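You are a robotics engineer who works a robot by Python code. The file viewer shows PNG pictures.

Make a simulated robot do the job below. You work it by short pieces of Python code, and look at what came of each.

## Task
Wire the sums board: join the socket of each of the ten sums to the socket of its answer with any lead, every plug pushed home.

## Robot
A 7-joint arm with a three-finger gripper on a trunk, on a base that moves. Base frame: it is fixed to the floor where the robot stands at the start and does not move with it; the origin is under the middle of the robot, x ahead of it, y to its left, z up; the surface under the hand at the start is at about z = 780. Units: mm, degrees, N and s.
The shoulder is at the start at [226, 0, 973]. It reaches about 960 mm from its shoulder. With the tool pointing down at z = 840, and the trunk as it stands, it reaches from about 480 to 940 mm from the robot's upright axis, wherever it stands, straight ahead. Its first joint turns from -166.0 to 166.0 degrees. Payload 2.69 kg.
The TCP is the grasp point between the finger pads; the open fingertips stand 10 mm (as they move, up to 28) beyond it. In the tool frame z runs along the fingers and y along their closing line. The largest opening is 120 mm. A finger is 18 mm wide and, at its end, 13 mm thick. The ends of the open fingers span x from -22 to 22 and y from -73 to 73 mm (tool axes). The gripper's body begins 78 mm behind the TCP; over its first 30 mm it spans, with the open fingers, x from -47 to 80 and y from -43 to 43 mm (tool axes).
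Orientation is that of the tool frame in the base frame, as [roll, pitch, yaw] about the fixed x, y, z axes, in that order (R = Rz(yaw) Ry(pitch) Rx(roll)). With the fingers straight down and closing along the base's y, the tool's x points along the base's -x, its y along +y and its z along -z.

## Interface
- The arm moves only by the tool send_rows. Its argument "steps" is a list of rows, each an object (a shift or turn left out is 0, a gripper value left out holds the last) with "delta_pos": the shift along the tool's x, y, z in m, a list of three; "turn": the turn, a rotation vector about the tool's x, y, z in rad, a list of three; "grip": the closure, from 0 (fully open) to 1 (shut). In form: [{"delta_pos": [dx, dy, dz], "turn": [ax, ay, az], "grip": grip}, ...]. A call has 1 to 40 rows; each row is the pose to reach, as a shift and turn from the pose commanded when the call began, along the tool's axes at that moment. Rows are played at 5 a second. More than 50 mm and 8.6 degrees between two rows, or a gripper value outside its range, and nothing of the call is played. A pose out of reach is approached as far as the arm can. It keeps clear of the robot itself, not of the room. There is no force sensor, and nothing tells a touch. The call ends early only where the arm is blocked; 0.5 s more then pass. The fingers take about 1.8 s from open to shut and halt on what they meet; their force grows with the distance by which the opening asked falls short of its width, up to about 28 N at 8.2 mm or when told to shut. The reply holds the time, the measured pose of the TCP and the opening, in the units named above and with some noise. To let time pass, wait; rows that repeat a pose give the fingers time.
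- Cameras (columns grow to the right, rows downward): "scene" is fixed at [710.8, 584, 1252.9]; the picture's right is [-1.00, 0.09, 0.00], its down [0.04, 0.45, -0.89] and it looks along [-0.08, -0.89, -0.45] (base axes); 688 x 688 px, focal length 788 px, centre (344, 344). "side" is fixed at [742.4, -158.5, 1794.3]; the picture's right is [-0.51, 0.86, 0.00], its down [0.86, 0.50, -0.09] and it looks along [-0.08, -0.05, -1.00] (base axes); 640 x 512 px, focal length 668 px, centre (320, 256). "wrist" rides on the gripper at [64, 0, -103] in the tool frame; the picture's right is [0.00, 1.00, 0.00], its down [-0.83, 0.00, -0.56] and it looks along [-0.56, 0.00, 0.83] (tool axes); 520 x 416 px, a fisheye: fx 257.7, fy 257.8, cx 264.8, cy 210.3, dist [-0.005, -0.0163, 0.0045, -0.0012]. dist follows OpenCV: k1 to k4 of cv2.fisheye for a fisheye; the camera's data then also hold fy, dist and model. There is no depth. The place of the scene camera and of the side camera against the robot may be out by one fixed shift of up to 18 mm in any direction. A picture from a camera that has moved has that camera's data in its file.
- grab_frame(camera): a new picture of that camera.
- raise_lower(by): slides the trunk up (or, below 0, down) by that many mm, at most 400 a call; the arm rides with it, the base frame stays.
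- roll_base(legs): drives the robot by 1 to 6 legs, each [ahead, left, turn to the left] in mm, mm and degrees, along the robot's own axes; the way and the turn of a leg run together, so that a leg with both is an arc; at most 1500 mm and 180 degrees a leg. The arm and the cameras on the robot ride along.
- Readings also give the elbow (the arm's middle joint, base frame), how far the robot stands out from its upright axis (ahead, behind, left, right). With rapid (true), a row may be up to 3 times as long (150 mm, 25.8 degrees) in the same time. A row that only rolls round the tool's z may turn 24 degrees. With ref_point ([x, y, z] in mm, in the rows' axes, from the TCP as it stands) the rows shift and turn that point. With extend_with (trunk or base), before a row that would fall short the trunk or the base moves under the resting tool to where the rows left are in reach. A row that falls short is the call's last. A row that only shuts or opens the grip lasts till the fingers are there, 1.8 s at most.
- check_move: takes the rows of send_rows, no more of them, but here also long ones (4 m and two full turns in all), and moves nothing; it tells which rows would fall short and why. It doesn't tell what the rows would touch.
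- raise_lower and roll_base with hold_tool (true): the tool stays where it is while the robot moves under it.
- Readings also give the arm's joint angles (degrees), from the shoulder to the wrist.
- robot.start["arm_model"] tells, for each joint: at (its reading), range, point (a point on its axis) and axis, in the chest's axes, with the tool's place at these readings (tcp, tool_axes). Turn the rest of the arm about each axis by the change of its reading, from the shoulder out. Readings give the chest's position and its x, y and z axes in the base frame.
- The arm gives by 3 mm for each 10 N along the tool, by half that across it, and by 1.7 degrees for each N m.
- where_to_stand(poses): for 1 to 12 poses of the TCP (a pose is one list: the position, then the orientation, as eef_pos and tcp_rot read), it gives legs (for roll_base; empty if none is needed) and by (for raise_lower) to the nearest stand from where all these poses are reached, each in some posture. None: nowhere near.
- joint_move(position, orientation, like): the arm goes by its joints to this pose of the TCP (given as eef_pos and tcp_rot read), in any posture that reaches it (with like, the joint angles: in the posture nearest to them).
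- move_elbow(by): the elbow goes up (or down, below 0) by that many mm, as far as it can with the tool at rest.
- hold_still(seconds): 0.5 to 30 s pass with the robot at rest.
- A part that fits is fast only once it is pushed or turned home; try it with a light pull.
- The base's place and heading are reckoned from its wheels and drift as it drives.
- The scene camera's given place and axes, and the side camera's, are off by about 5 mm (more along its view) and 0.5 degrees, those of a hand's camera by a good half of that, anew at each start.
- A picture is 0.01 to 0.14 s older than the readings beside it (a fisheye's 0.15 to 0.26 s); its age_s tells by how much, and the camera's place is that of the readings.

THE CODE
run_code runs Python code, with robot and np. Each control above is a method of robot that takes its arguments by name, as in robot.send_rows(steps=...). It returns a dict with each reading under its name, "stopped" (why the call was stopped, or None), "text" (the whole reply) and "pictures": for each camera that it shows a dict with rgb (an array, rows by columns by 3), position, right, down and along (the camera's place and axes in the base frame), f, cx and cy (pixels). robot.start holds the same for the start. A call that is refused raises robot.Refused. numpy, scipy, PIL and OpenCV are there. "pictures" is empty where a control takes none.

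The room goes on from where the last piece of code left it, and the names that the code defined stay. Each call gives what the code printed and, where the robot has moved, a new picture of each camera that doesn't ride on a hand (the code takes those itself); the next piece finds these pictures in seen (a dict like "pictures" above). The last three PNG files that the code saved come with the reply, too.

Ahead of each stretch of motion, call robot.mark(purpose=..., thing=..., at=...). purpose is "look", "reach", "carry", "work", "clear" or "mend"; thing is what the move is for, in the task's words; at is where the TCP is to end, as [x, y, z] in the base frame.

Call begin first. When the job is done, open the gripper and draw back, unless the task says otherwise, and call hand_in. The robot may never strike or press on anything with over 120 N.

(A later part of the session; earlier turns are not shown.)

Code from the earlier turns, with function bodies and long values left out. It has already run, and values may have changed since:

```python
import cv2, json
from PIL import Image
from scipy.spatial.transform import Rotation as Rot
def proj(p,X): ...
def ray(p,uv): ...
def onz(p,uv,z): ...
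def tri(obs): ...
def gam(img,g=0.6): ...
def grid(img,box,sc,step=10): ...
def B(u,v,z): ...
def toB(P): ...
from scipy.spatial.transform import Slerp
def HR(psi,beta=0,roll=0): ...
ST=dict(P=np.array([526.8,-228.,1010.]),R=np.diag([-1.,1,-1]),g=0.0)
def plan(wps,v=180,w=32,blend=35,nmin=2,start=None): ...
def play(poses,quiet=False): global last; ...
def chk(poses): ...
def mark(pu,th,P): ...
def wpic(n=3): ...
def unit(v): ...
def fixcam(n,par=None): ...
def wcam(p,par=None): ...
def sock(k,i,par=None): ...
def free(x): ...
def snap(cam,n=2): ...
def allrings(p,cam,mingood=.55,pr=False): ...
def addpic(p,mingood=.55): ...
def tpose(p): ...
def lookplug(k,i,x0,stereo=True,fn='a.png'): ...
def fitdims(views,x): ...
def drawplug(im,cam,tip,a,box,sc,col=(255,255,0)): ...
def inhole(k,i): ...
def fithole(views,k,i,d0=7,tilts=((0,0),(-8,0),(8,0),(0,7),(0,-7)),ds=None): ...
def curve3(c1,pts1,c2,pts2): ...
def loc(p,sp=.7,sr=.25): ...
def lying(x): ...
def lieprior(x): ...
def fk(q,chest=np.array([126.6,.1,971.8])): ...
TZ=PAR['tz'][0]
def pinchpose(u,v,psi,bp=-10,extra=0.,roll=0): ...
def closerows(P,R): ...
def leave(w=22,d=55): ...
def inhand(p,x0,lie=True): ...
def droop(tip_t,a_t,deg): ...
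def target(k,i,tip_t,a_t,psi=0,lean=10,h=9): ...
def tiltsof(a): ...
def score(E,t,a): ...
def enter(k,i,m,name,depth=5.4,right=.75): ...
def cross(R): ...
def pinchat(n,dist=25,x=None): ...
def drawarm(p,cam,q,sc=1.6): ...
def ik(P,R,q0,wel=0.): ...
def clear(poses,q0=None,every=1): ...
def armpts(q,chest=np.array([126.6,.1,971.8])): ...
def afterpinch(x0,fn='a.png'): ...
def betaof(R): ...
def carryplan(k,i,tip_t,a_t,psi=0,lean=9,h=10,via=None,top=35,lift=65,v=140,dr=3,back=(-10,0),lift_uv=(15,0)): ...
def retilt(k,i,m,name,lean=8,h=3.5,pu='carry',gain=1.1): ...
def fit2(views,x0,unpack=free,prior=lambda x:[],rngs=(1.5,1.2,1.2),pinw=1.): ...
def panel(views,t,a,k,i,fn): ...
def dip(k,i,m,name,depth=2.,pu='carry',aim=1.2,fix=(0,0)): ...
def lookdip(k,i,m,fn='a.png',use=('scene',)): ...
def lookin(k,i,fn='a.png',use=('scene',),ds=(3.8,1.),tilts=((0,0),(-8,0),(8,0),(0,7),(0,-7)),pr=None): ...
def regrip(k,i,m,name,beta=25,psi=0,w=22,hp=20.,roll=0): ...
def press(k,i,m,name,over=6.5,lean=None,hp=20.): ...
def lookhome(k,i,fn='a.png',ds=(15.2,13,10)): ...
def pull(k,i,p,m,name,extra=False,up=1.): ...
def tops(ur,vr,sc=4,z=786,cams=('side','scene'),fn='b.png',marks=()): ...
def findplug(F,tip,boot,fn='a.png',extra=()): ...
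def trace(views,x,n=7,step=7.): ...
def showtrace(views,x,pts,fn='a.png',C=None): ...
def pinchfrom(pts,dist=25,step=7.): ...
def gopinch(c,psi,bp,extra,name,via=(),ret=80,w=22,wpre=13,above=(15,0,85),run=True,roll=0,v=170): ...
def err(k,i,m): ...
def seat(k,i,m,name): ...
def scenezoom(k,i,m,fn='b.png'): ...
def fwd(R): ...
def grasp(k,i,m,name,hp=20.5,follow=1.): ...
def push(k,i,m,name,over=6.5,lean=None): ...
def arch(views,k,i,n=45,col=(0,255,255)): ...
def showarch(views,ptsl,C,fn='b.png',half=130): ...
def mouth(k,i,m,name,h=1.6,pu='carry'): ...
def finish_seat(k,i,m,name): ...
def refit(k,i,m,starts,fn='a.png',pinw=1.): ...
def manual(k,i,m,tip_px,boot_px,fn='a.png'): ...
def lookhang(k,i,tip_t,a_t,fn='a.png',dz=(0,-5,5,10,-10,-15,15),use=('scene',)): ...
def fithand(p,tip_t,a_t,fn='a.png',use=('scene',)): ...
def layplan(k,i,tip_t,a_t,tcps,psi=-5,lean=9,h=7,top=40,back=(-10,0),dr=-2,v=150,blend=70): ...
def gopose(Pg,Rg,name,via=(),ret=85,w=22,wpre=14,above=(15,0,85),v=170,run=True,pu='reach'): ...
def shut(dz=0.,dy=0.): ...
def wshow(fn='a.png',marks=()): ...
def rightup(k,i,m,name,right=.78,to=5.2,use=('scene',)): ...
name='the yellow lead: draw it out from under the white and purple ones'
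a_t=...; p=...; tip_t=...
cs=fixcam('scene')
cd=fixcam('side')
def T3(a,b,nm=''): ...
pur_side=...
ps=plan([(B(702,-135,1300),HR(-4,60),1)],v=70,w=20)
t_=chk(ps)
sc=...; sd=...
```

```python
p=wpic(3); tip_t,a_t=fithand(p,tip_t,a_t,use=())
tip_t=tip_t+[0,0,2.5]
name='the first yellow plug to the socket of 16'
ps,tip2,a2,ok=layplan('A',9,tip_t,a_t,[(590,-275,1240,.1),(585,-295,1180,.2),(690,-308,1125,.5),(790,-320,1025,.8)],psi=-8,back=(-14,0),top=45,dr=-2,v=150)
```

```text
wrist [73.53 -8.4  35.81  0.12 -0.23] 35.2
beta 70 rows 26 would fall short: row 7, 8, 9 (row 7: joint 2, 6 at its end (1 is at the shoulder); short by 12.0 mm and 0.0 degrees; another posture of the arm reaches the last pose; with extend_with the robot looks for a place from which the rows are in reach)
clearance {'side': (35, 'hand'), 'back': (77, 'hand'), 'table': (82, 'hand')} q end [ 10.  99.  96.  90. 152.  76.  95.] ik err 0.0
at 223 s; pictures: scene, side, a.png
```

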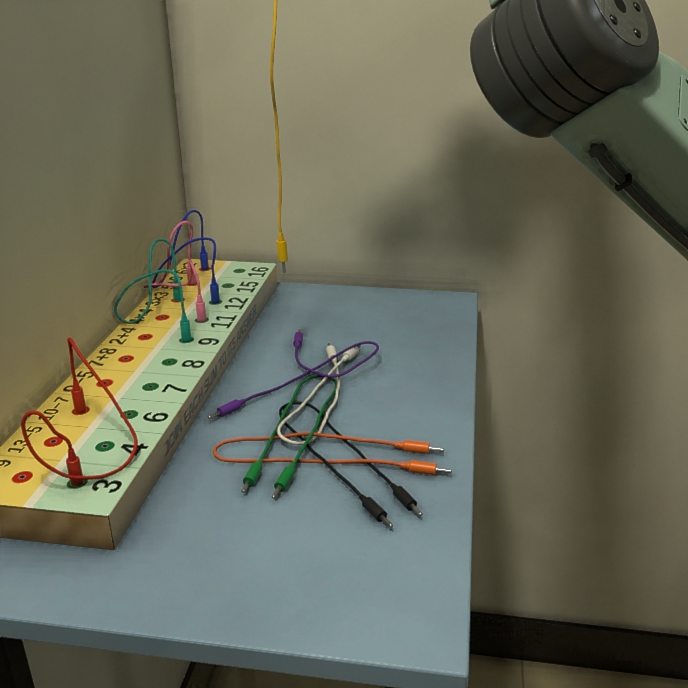

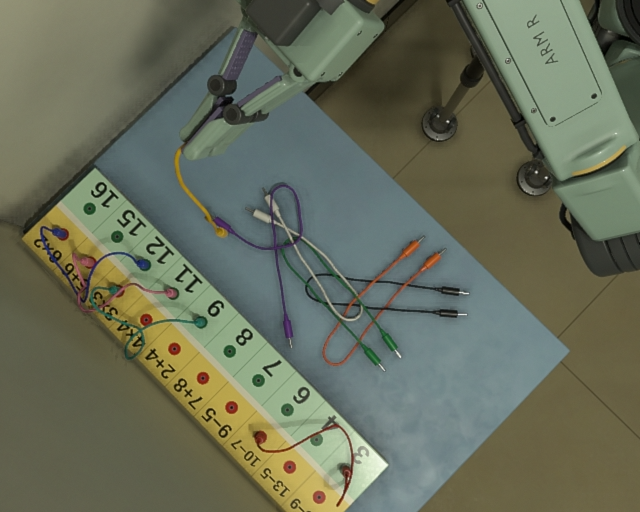

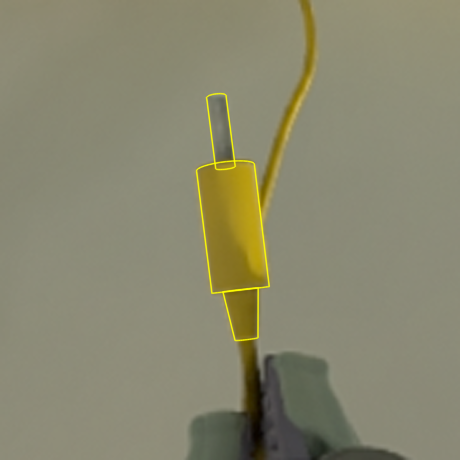

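```python
ps,tip2,a2,ok=layplan('A',9,tip_t,a_t,[(625,-260,1230,.3),(600,-295,1170,.45),(695,-308,1115,.65),(790,-320,1020,.85)],psi=-8,back=(-14,0),top=45,dr=-2,v=150)
if ok:
    mark('carry',name,ps[-1][0]); play(ps); m=lookhang('A',9,tip2,a2)
```

```text
beta 70 rows 25 every row is in reach
clearance {'side': (35, 'hand'), 'back': (77, 'hand'), 'table': (82, 'hand')} q end [ 10.  99.  96.  90. 152.  76.  95.] ik err 0.0
t 228.2 n 25 cmdB [ 868.22 -326.04  909.98] errB [-0.17 -0.76  1.32] rot [-0.17 -0.04  0.  ] w 1.3 q [ 10. 100.  97.  90. 152.  76.  95.] chest z 972.3
loc 4 [-0.19  2.93 -0.73 -0.05 -0.07 -0.04] 0.05
wrist only [-12.04   0.24   9.79] [18.06  0.44] 34.9
stereo     [-6.18 -0.72  8.42] [11.96  1.46] [39.2, 34.5] [ 0.25  0.26  0.03 -0.19  0.02 -0.02]
rigid      [-1.2   1.45  7.19] [ 8.85 -1.04]
in tool [ 74.15 -11.17  31.4 ] [-0.98  0.17 -0.14] hand-cmd [-1.3   1.77  0.17]
at 228 s; pictures: scene, side, a.png
```

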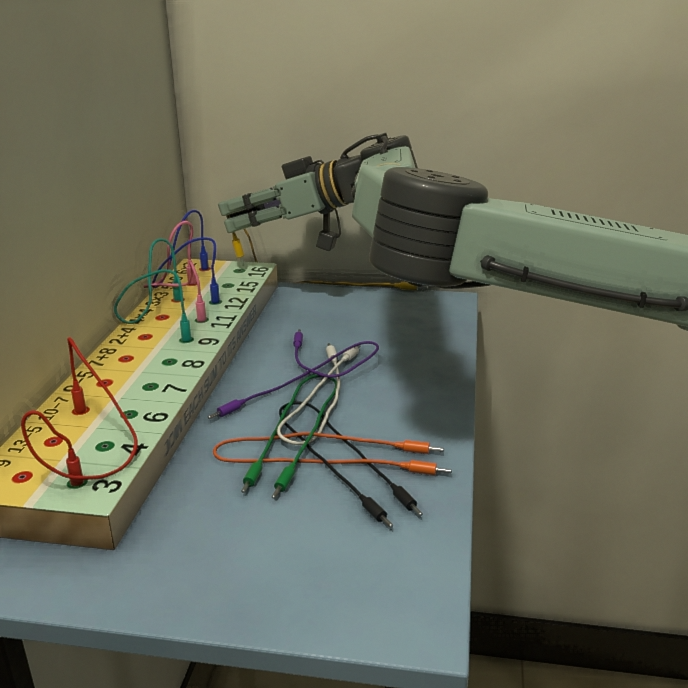

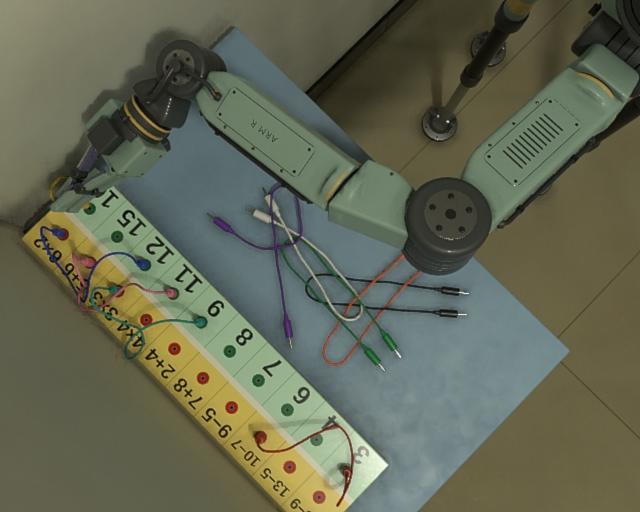

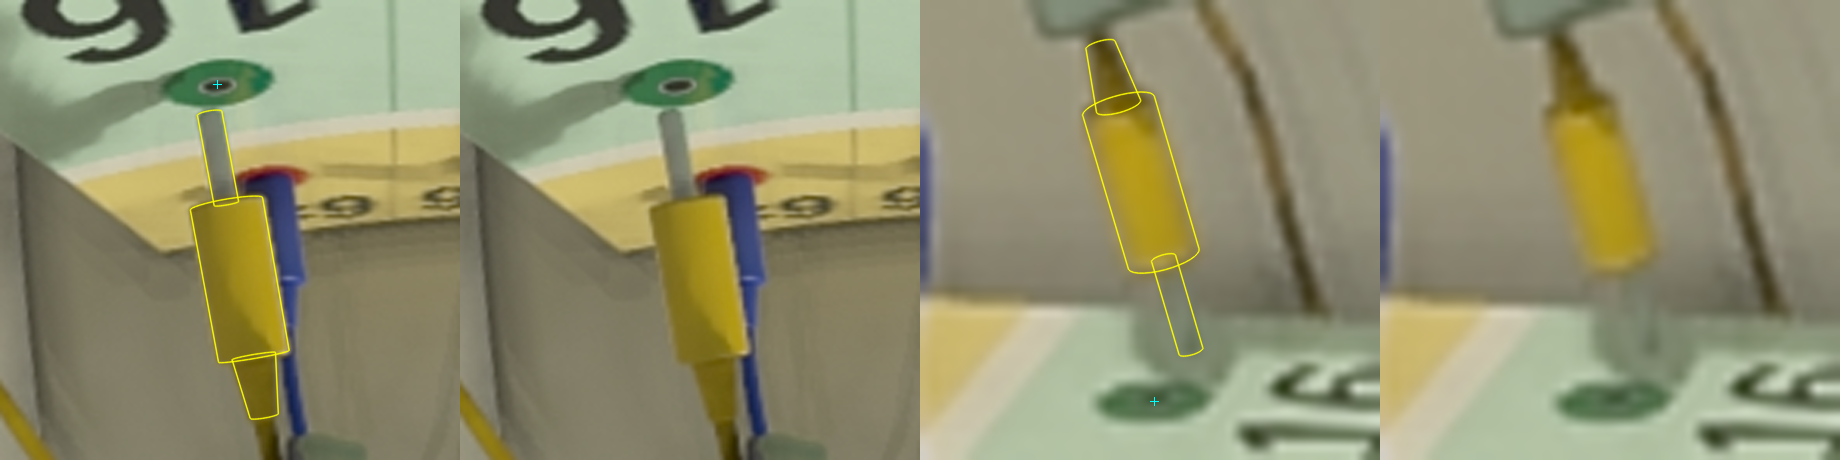

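```python
sc=snap('scene',8); sd=snap('side',8)
Image.fromarray(grid(gam(sc['rgb'],.7),(230,230,480,310),6,10)).save('a.png')
Image.fromarray(grid(gam(sd['rgb'],.7),(20,20,260,240),5,10)).save('b.png')
Image.fromarray(cv2.resize(gam(m['p']['rgb'],.75),None,fx=2,fy=2,interpolation=cv2.INTER_CUBIC)).save('c.png')
print(toB(onz(cs,(405,287),TZ+5.7)),toB(onz(cs,(440,291),TZ)),toB(onz(cs,(300,283),TZ)))
```

```text
[[ 631.77 -378.52  786.82]] [[ 578.48 -384.07  781.12]] [[ 797.59 -384.66  781.12]]
at 228 s; pictures: a.png, b.png, c.png
```

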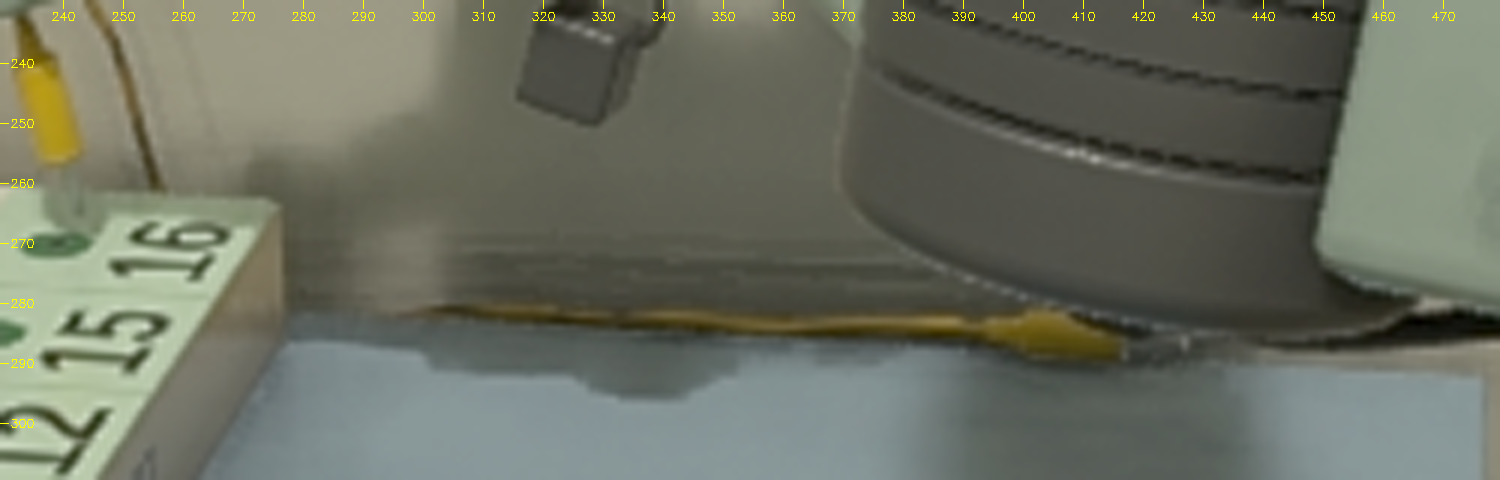

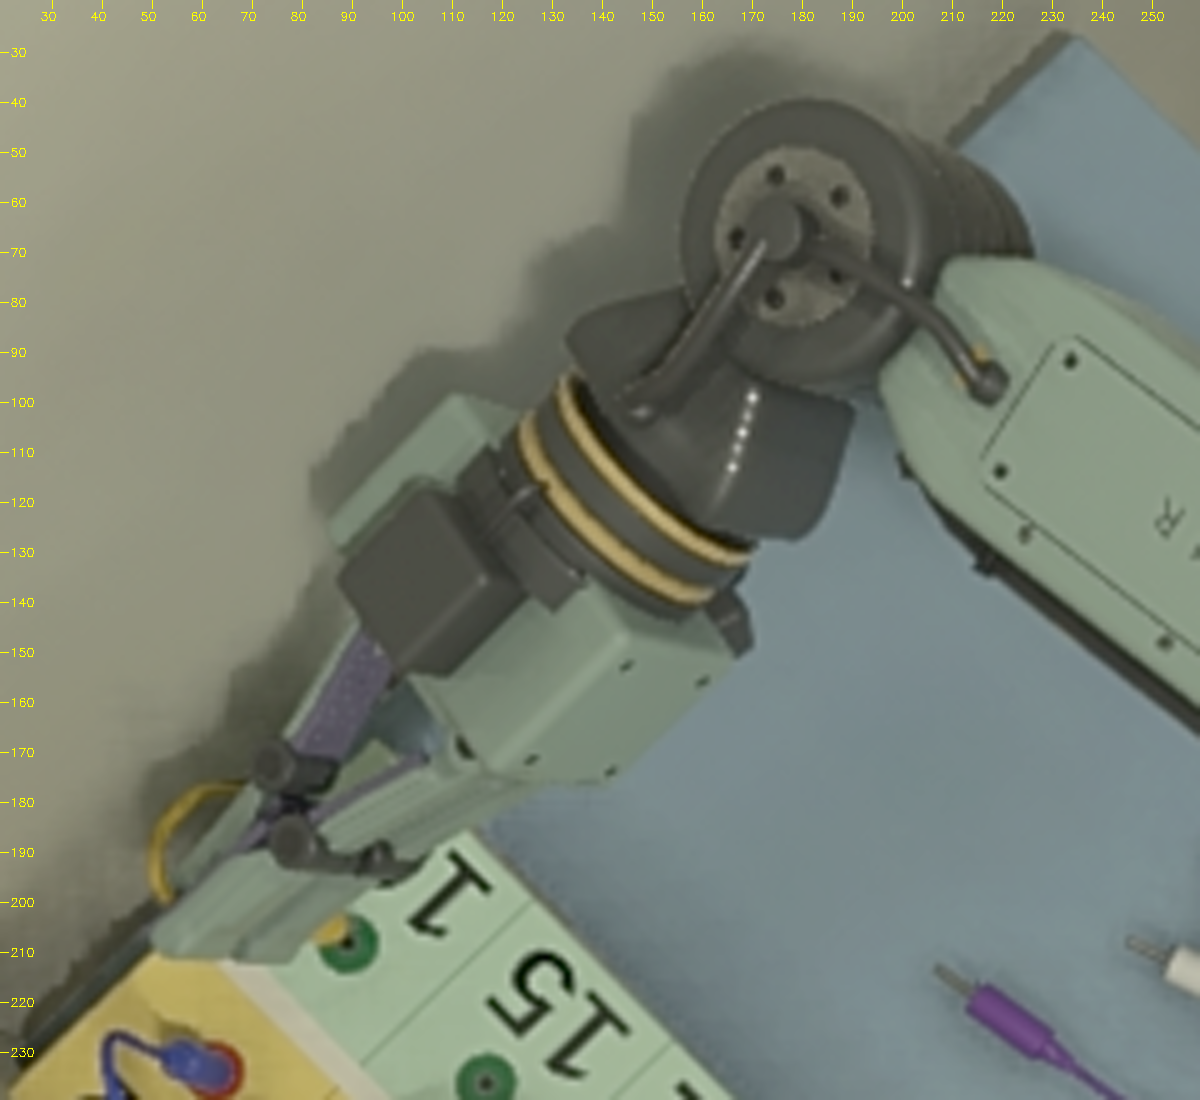

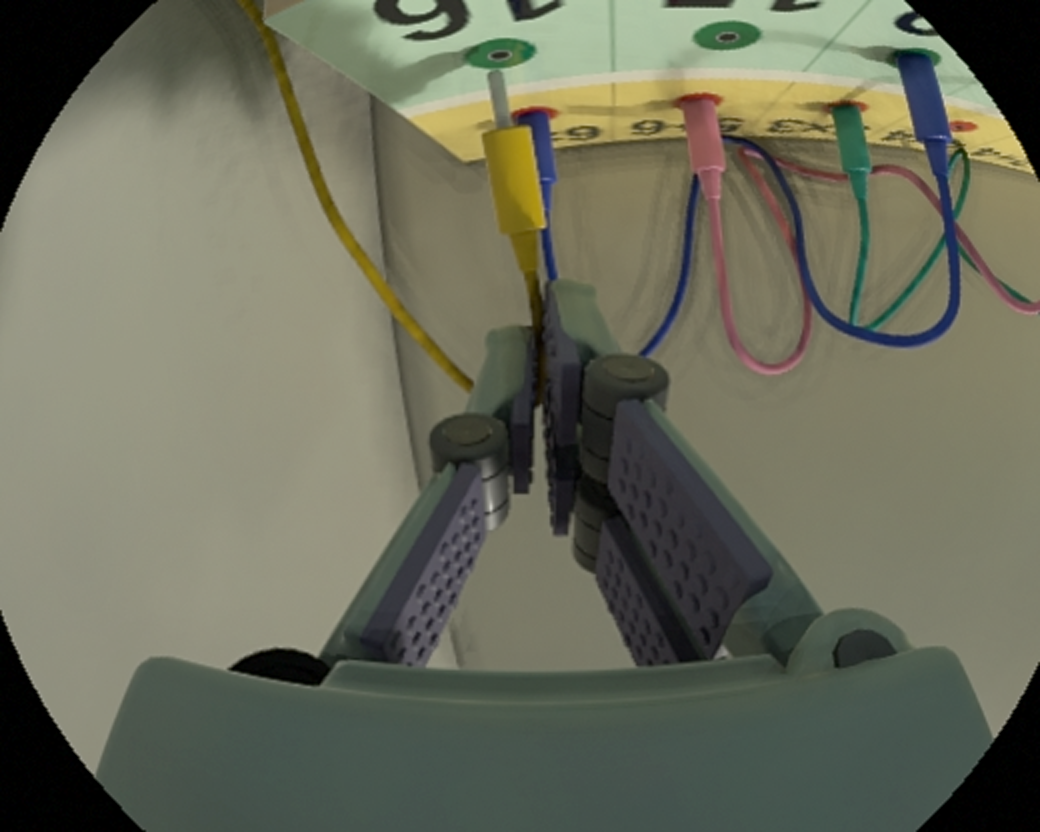

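```python
tip_h,a_h=m['tip_t'],m['a_t']; R0=ST['R'].copy()
Rm_=Slerp([0,1],Rot.from_matrix([R0,HR(-6,62)]))
ps=plan([(B(840,-318,985),R0,1),(B(690,-255,1130),Rm_(.6).as_matrix(),1),(B(612,-228,1185),HR(-6,66),1)],v=130,blend=70); t_=chk(ps); print(len(ps),t_); clear(ps,every=2)
if t_.startswith('every'):
    mark('mend','the far yellow plug: draw it away from the wall',ps[-1][0]); play(ps)
```

```text
20 every row is in reach
clearance {'side': (36, 'hand'), 'back': (80, 'hand'), 'table': (91, 'hand')} q end [ -4. 122.  55. 116. 114. 110.  95.] ik err 0.0
t 232.4 n 20 cmdB [ 612. -228. 1185.] errB [-0.65 -0.43 -0.4 ] rot [ 0.16 -0.02 -0.24] w 1.3 q [ -4. 122.  55. 116. 114. 110.  95.] chest z 973.9
at 233 s; pictures: scene, side
```

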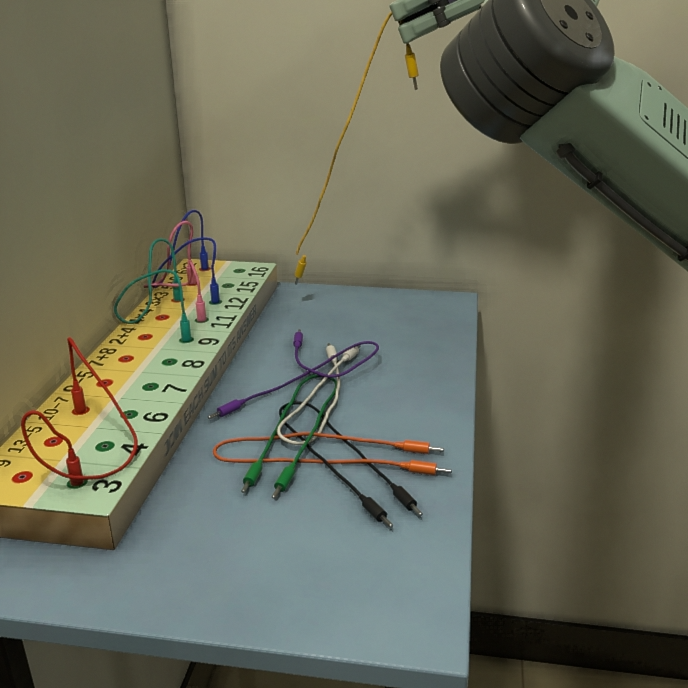

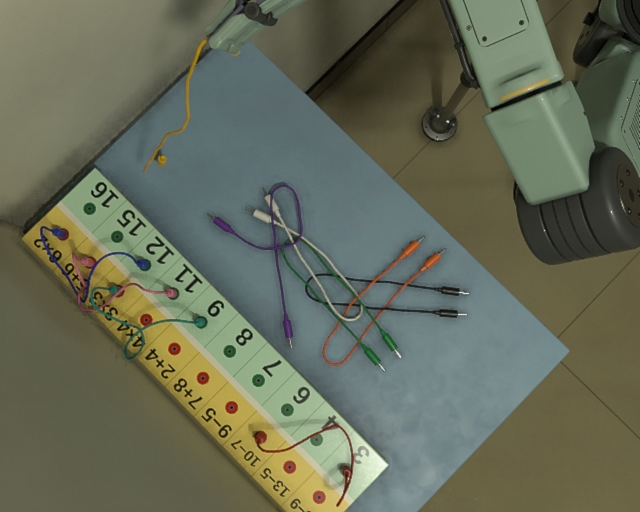

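```python
def ytip(q,box=(230,230,520,380),col='yellow'):
    im=q['rgb'][box[1]:box[3],box[0]:box[2]].astype(float); msk=(im[...,0]>im[...,2]*2.2)&(im[...,1]>im[...,2]*1.8)&(im[...,0]>70)&(im[...,1]>im[...,0]*.65)
    msk=cv2.erode(msk.astype(np.uint8),np.ones((3,3),np.uint8)); ys,xs=np.nonzero(msk)
    return (xs.mean()+box[0],ys.mean()+box[1],len(xs)) if len(xs) else None
for j in range(14):
    r=robot.grab_frame(camera='scene'); print(r['taken'],np.round(ytip(r['pictures']['scene'],(280,230,520,350)) or 0))
```

```text
[381. 312. 151.]
 [428. 316. 128.]
 [396. 296.  94.]
 [350. 272.  87.]
 [337. 285.  99.]
 [412. 315. 147.]
 [396. 309.  97.]
 [358. 282.  86.]
 [345. 274.  87.]
 [350. 279.  83.]
 [354. 283.  78.]
 [357. 286.  81.]
 [360. 289.  93.]
 [362. 292.  92.]
at 239 s; pictures: none, as the robot has not moved
```

```python
out=[]
for j in range(12):
    a_=robot.grab_frame(camera='scene'); out.append(np.round(ytip(a_['pictures']['scene'],(280,230,520,350)) or 0).tolist())
print(out,a_['text'][:40])
sc=snap('scene',1); sd=snap('side',1)
Image.fromarray(sc['rgb']).save('a.png'); Image.fromarray(sd['rgb']).save('b.png')
```

```text
[[373.0, 300.0, 99.0], [373.0, 299.0, 99.0], [373.0, 300.0, 98.0], [373.0, 300.0, 99.0], [373.0, 298.0, 103.0], [373.0, 301.0, 96.0], [373.0, 299.0, 98.0], [373.0, 300.0, 100.0], [373.0, 301.0, 93.0], [373.0, 299.0, 100.0], [373.0, 299.0, 102.0], [373.0, 299.0, 98.0]] taken
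at 241 s; pictures: a.png, b.png
```

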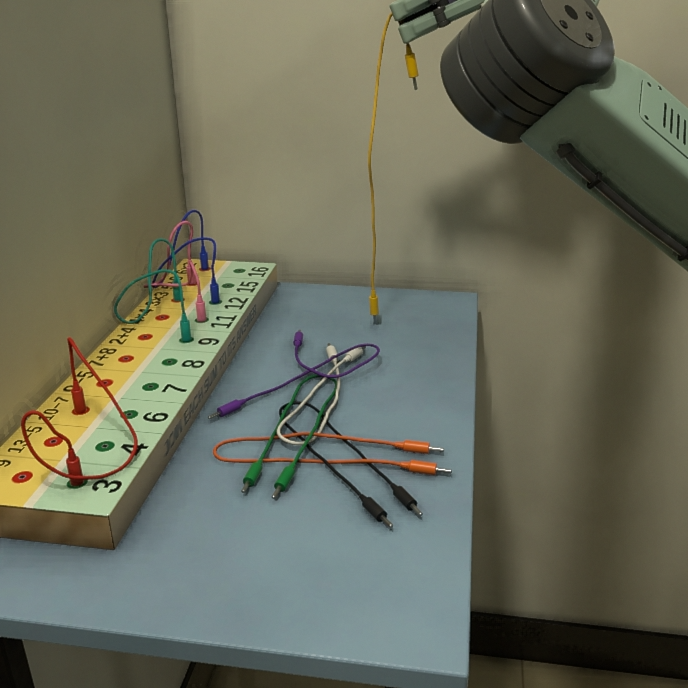

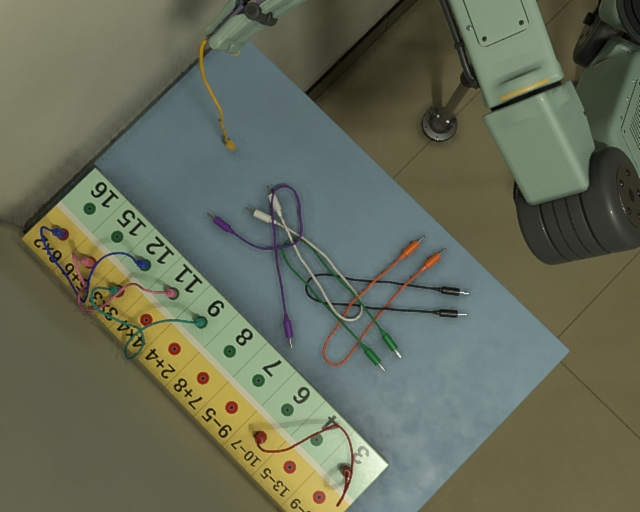

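```python
ps,tip2,a2,ok=layplan('A',9,tip_h,a_h,[(655,-226,1155,.2),(735,-248,1090,.5),(810,-298,1005,.8)],psi=-8,back=(-14,4),top=45,dr=0,v=120,lean=10,h=6.5)
if ok:
    mark('carry',name,ps[-1][0]); play(ps); m=lookhang('A',9,tip2,a2)
```

```text
beta 72 rows 21 every row is in reach
clearance {'side': (33, 'hand'), 'back': (75, 'hand'), 'table': (77, 'hand')} q end [ 10.  99.  98.  90. 154.  76.  96.] ik err 0.0
t 245.9 n 21 cmdB [ 870.2  -327.34  908.08] errB [-1.07 -0.42  1.92] rot [-0.11 -0.18 -0.01] w 1.3 q [ 10. 100.  99.  90. 154.  76.  95.] chest z 972.8
loc 3 [-0.14  1.63 -1.93 -0.05 -0.04 -0.13] 0.05
wrist only [-7.66  1.59  7.37] [16.2  -2.34] 36.9
stereo     [-2.14  0.64  6.19] [11.69 -1.46] [40.3, 32.0] [ 0.24  0.24  0.03 -0.16 -1.11  0.24]
rigid      [-0.64  0.49  5.76] [ 9.76 -1.23]
in tool [ 74.2  -11.21  29.83] [-0.98  0.17 -0.11] hand-cmd [-0.84  0.77 -0.75]
at 246 s; pictures: scene, side, a.png
```

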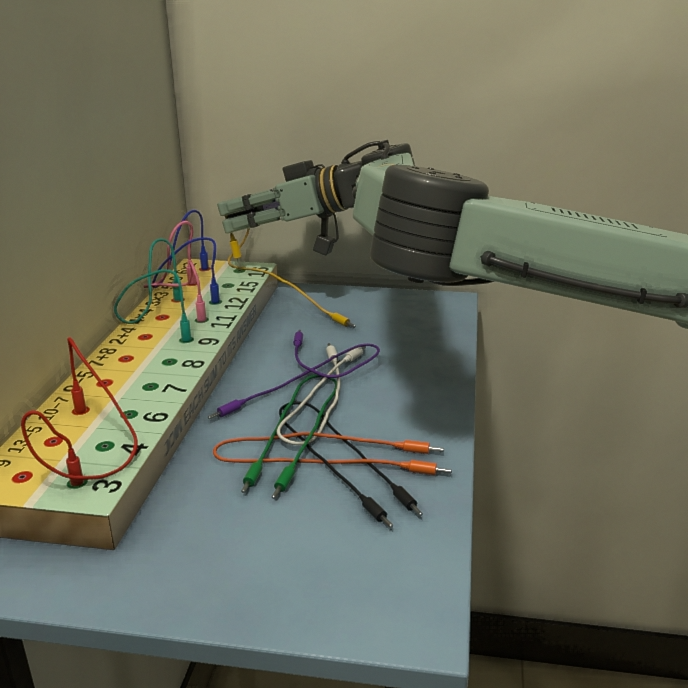

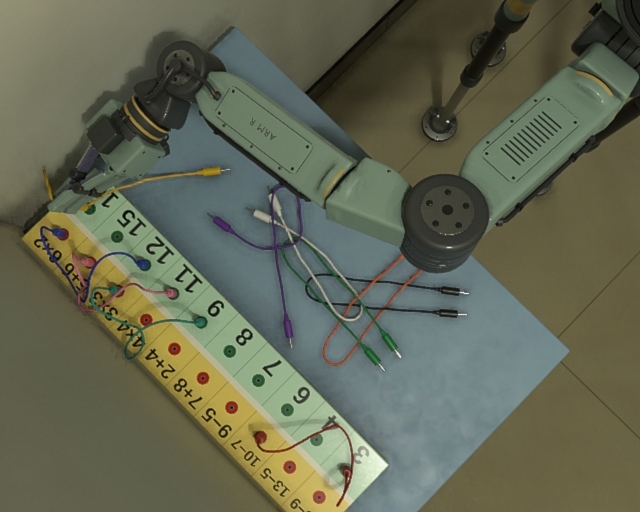

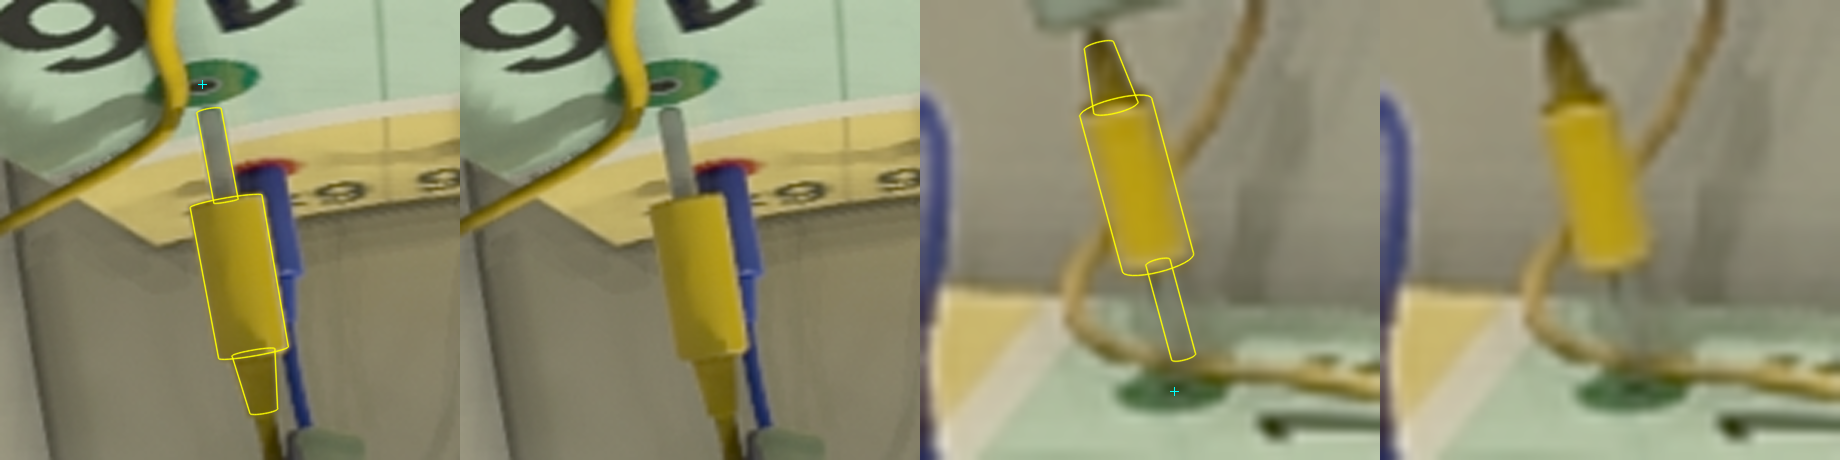

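```python
sc=snap('scene',8); pw=m['p']; cw=wcam(pw)
h0=proj(cs,sock('A',9))[0]; h1=proj(cw,sock('A',9))[0]; print(h0,h1)
Image.fromarray(grid(gam(sc['rgb'],.7),(215,225,295,295),12,5)).save('a.png')
Image.fromarray(grid(gam(pw['rgb'],.7),(130,0,310,160),6,10)).save('b.png')
Image.fromarray(cv2.resize(gam(pw['rgb'],.75),None,fx=2,fy=2,interpolation=cv2.INTER_CUBIC)).save('c.png')
```

```text
[239.02 270.37] [244.56  27.07]
at 246 s; pictures: a.png, b.png, c.png
```

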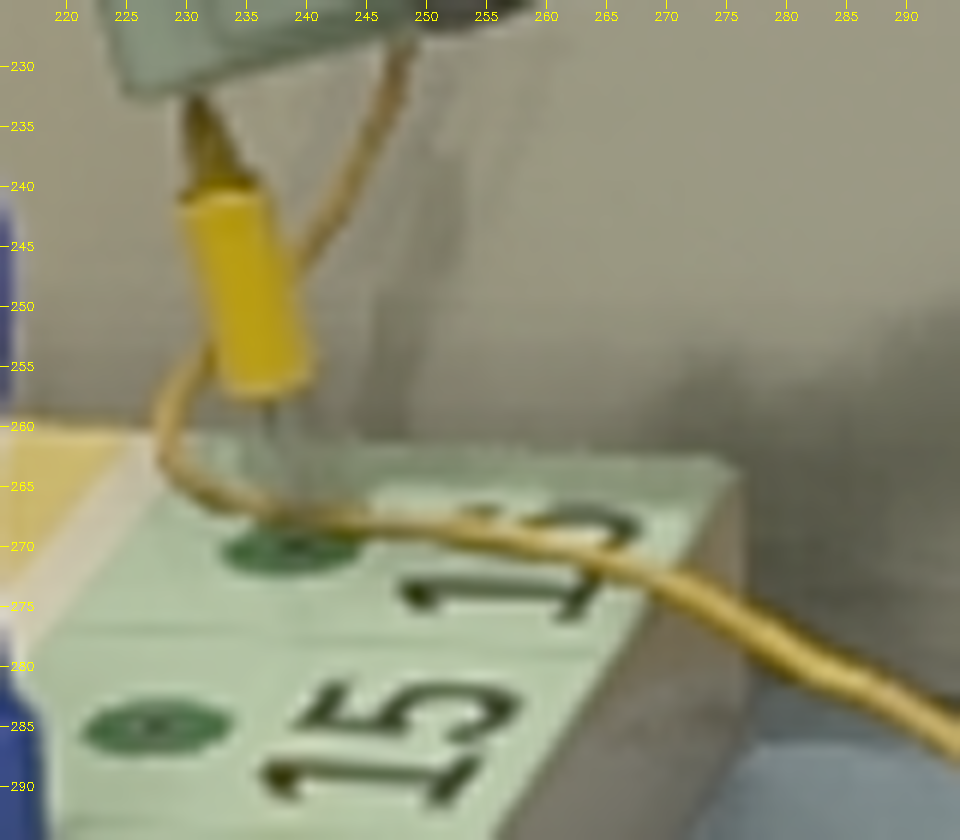

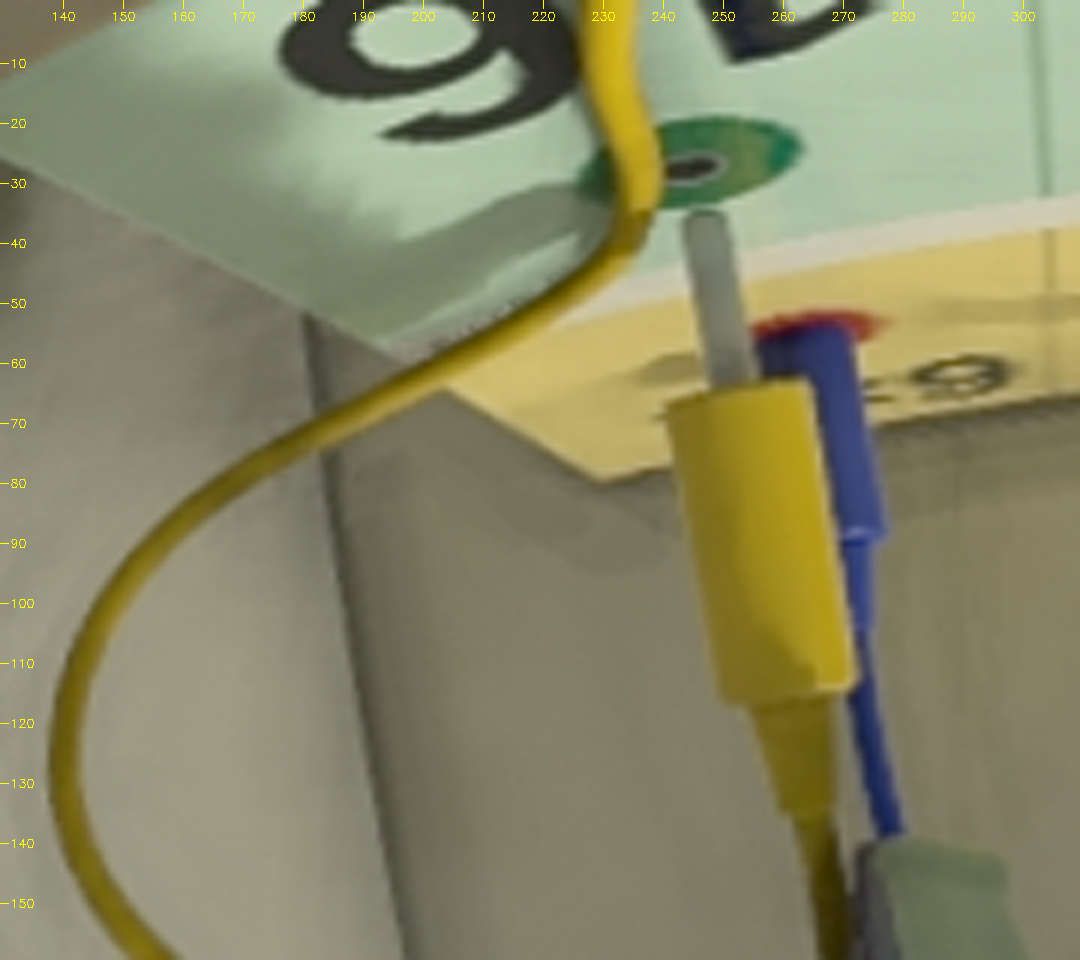

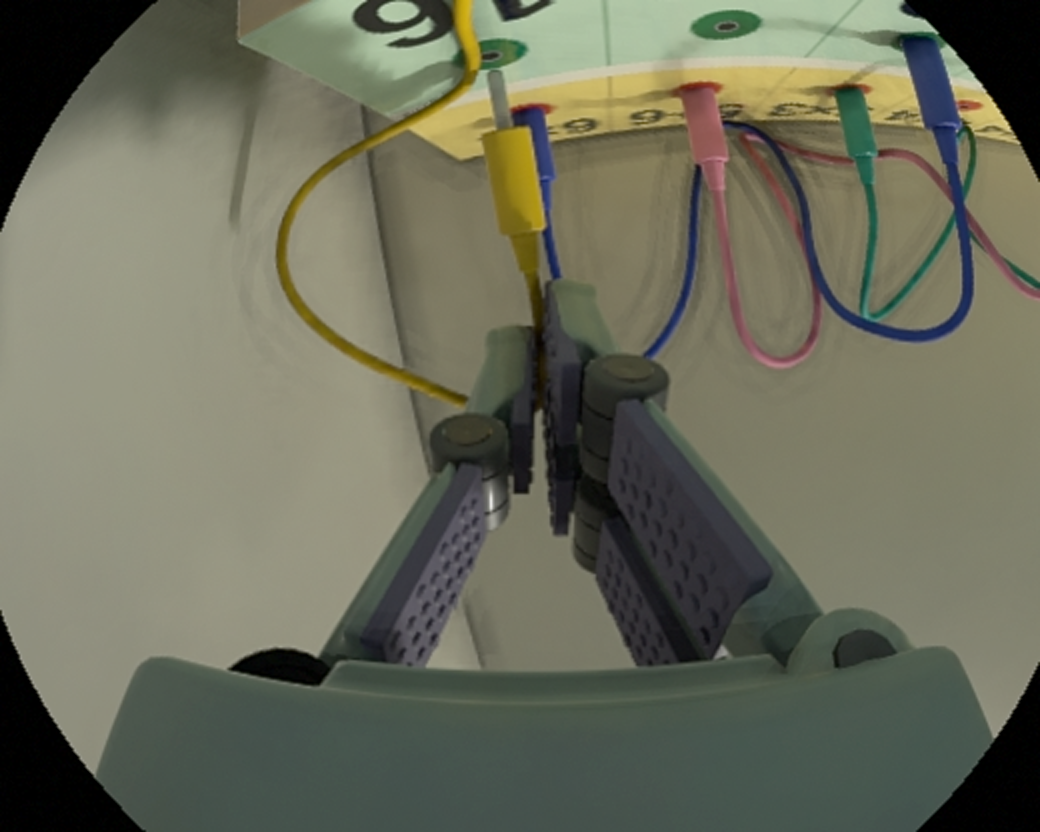

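```python
Hh=sock('A',9); off=ST['P']-m['t']
pp=[Hh+B(-5,.8,2.2),Hh+B(-5,0,.6),Hh+B(-5,-14,.6)]
ps=plan([(q+off,None,1) for q in pp],v=22,blend=1.5)
mark('mend','the yellow cable: nudge it off the socket of 16',ps[-1][0]); play(ps)
m=lookhang('A',9,m['tip_t'],m['a_t'])
Image.fromarray(grid(gam(m['p']['rgb'],.7),(170,0,350,160),6,10)).save('b.png')
```

```text
t 248.0 n 9 cmdB [ 867.34 -341.98  902.49] errB [ 0.86  0.24 -0.39] rot [-0.11 -0.18 -0.01] w 1.3 q [ 12.  99. 100.  88. 154.  76.  95.] chest z 972.8
loc 2 [-0.23  1.77  0.01  0.03  0.02  0.05] 0.01
wrist only [-12.92  -8.66   4.56] [26.84 -1.97] 14.2
stereo     [ -0.4  -10.82  -1.41] [ 9.25 -9.13] [12.8, 42.2] [ 0.59 -0.01  0.06  0.01 -0.5  -0.  ]
rigid      [ -4.3  -13.18   0.73] [11.77 -1.47]
in tool [75.59 -8.62 33.94] [-0.99  0.03 -0.13] hand-cmd [-0.04  1.5  -0.62]
at 248 s; pictures: scene, side, a.png, b.png
```

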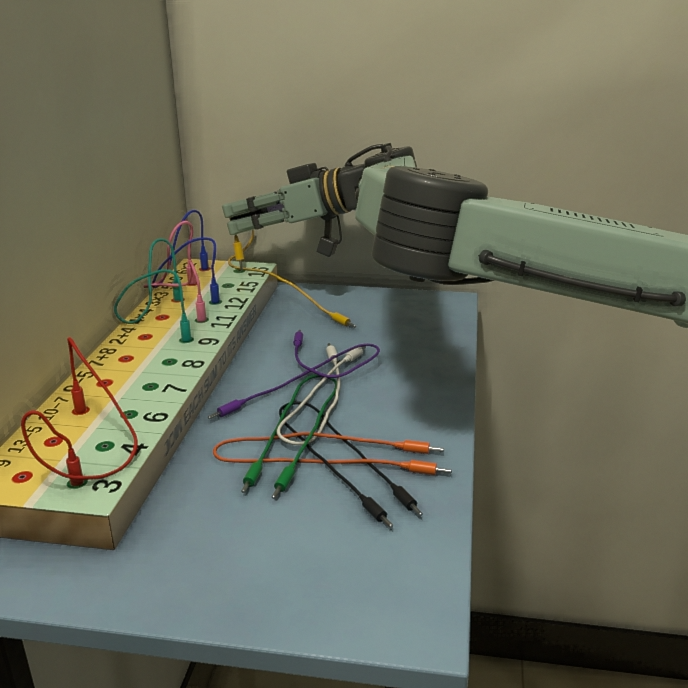

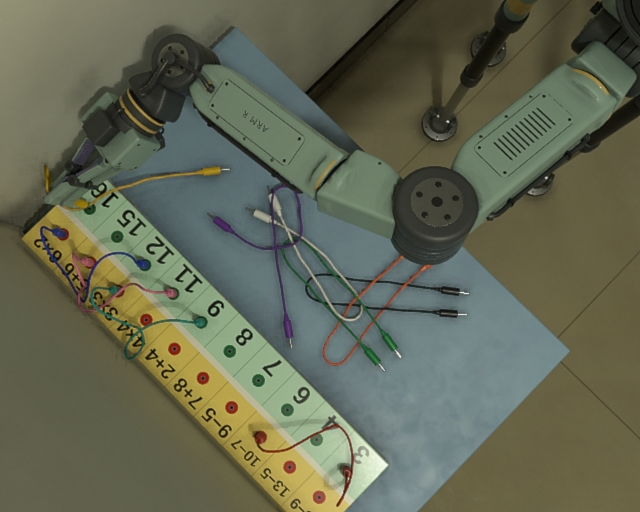

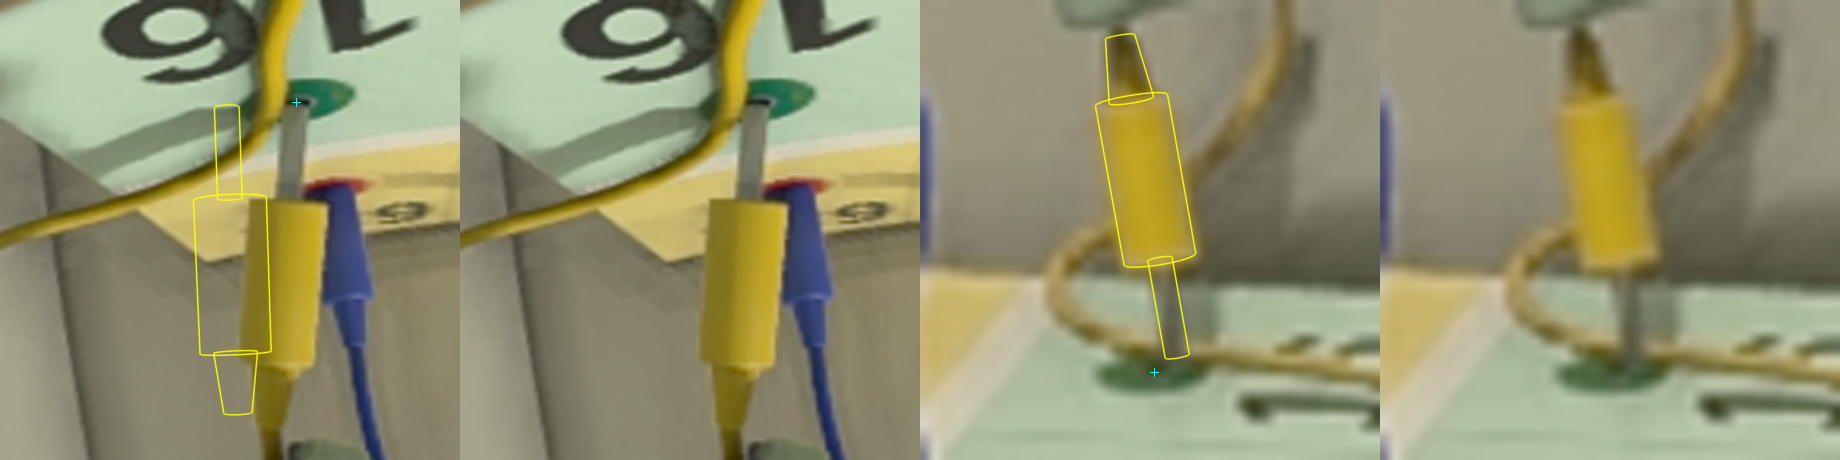

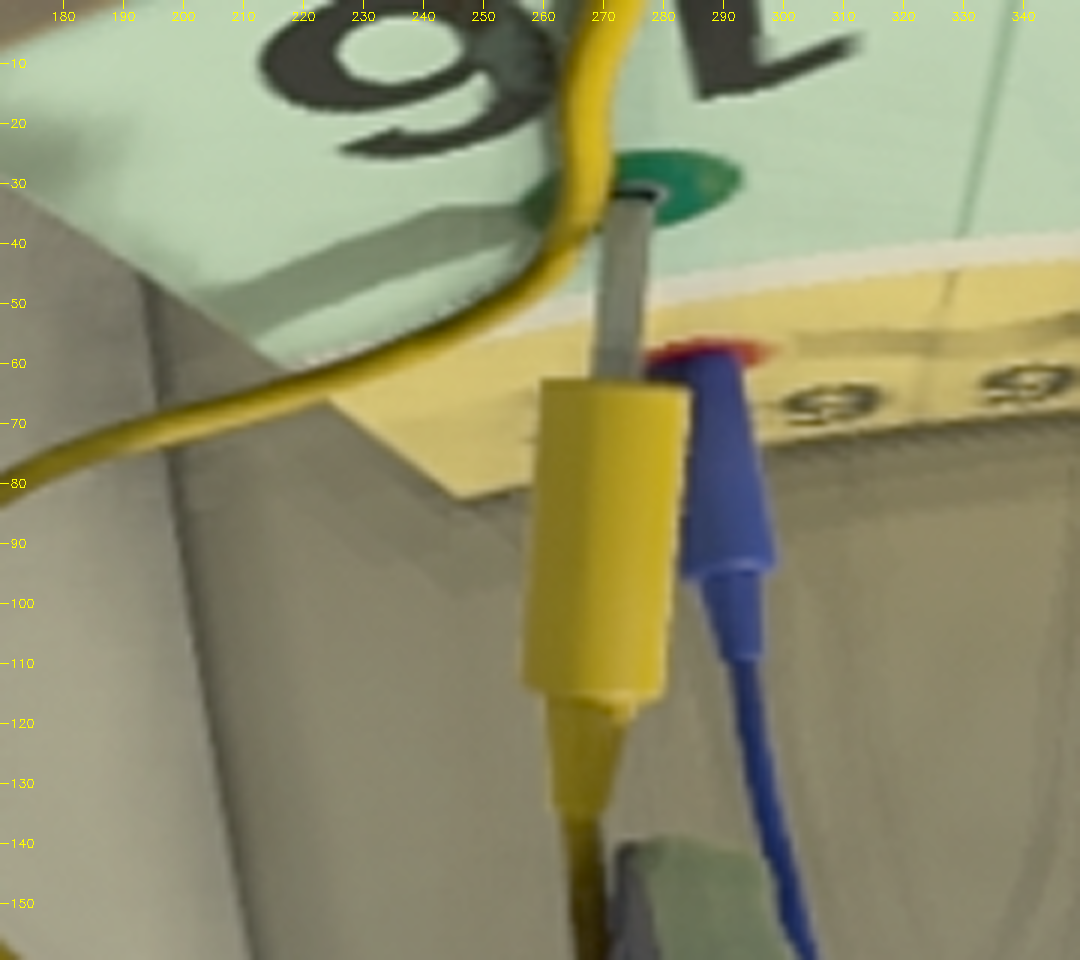

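```python
pp=[Hh+B(-4,-6,22),Hh+B(8,20,50),Hh+B(13,30,7),Hh+B(1,2,8)]
ps=plan([(q+off,None,1) for q in pp],v=55,blend=8); print(chk(ps))
mark('mend','the yellow cable: lay it beside the socket of 16',ps[-1][0]); play(ps)
m=lookhang('A',9,np.array([74.3,-7,29.8]),unit([-1,.09,-.11]))
Image.fromarray(grid(gam(m['p']['rgb'],.7),(150,0,350,160),6,10)).save('b.png')
```

```text
every row is in reach
t 251.8 n 17 cmdB [ 873.34 -325.98  909.89] errB [ 0.31 -0.1   0.81] rot [-0.11 -0.18  0.09] w 1.3 q [ 10. 101. 100.  89. 153.  75.  95.] chest z 972.8
loc 3 [ 0.21  2.64 -0.83 -0.04  0.1  -0.23] 0.02
wrist only [-8.16  5.1  11.84] [29.14 -5.12] 33.1
stereo     [1.69 3.46 7.9 ] [11.48 -1.84] [35.4, 29.2] [ 0.21  0.47  0.05 -0.12 -0.08  0.09]
rigid      [1.91 7.34 8.89] [11.08 -6.03]
in tool [ 74.5  -10.97  30.32] [-0.98  0.16 -0.11] hand-cmd [-0.4   2.04 -0.45]
at 252 s; pictures: scene, side, a.png, b.png
```

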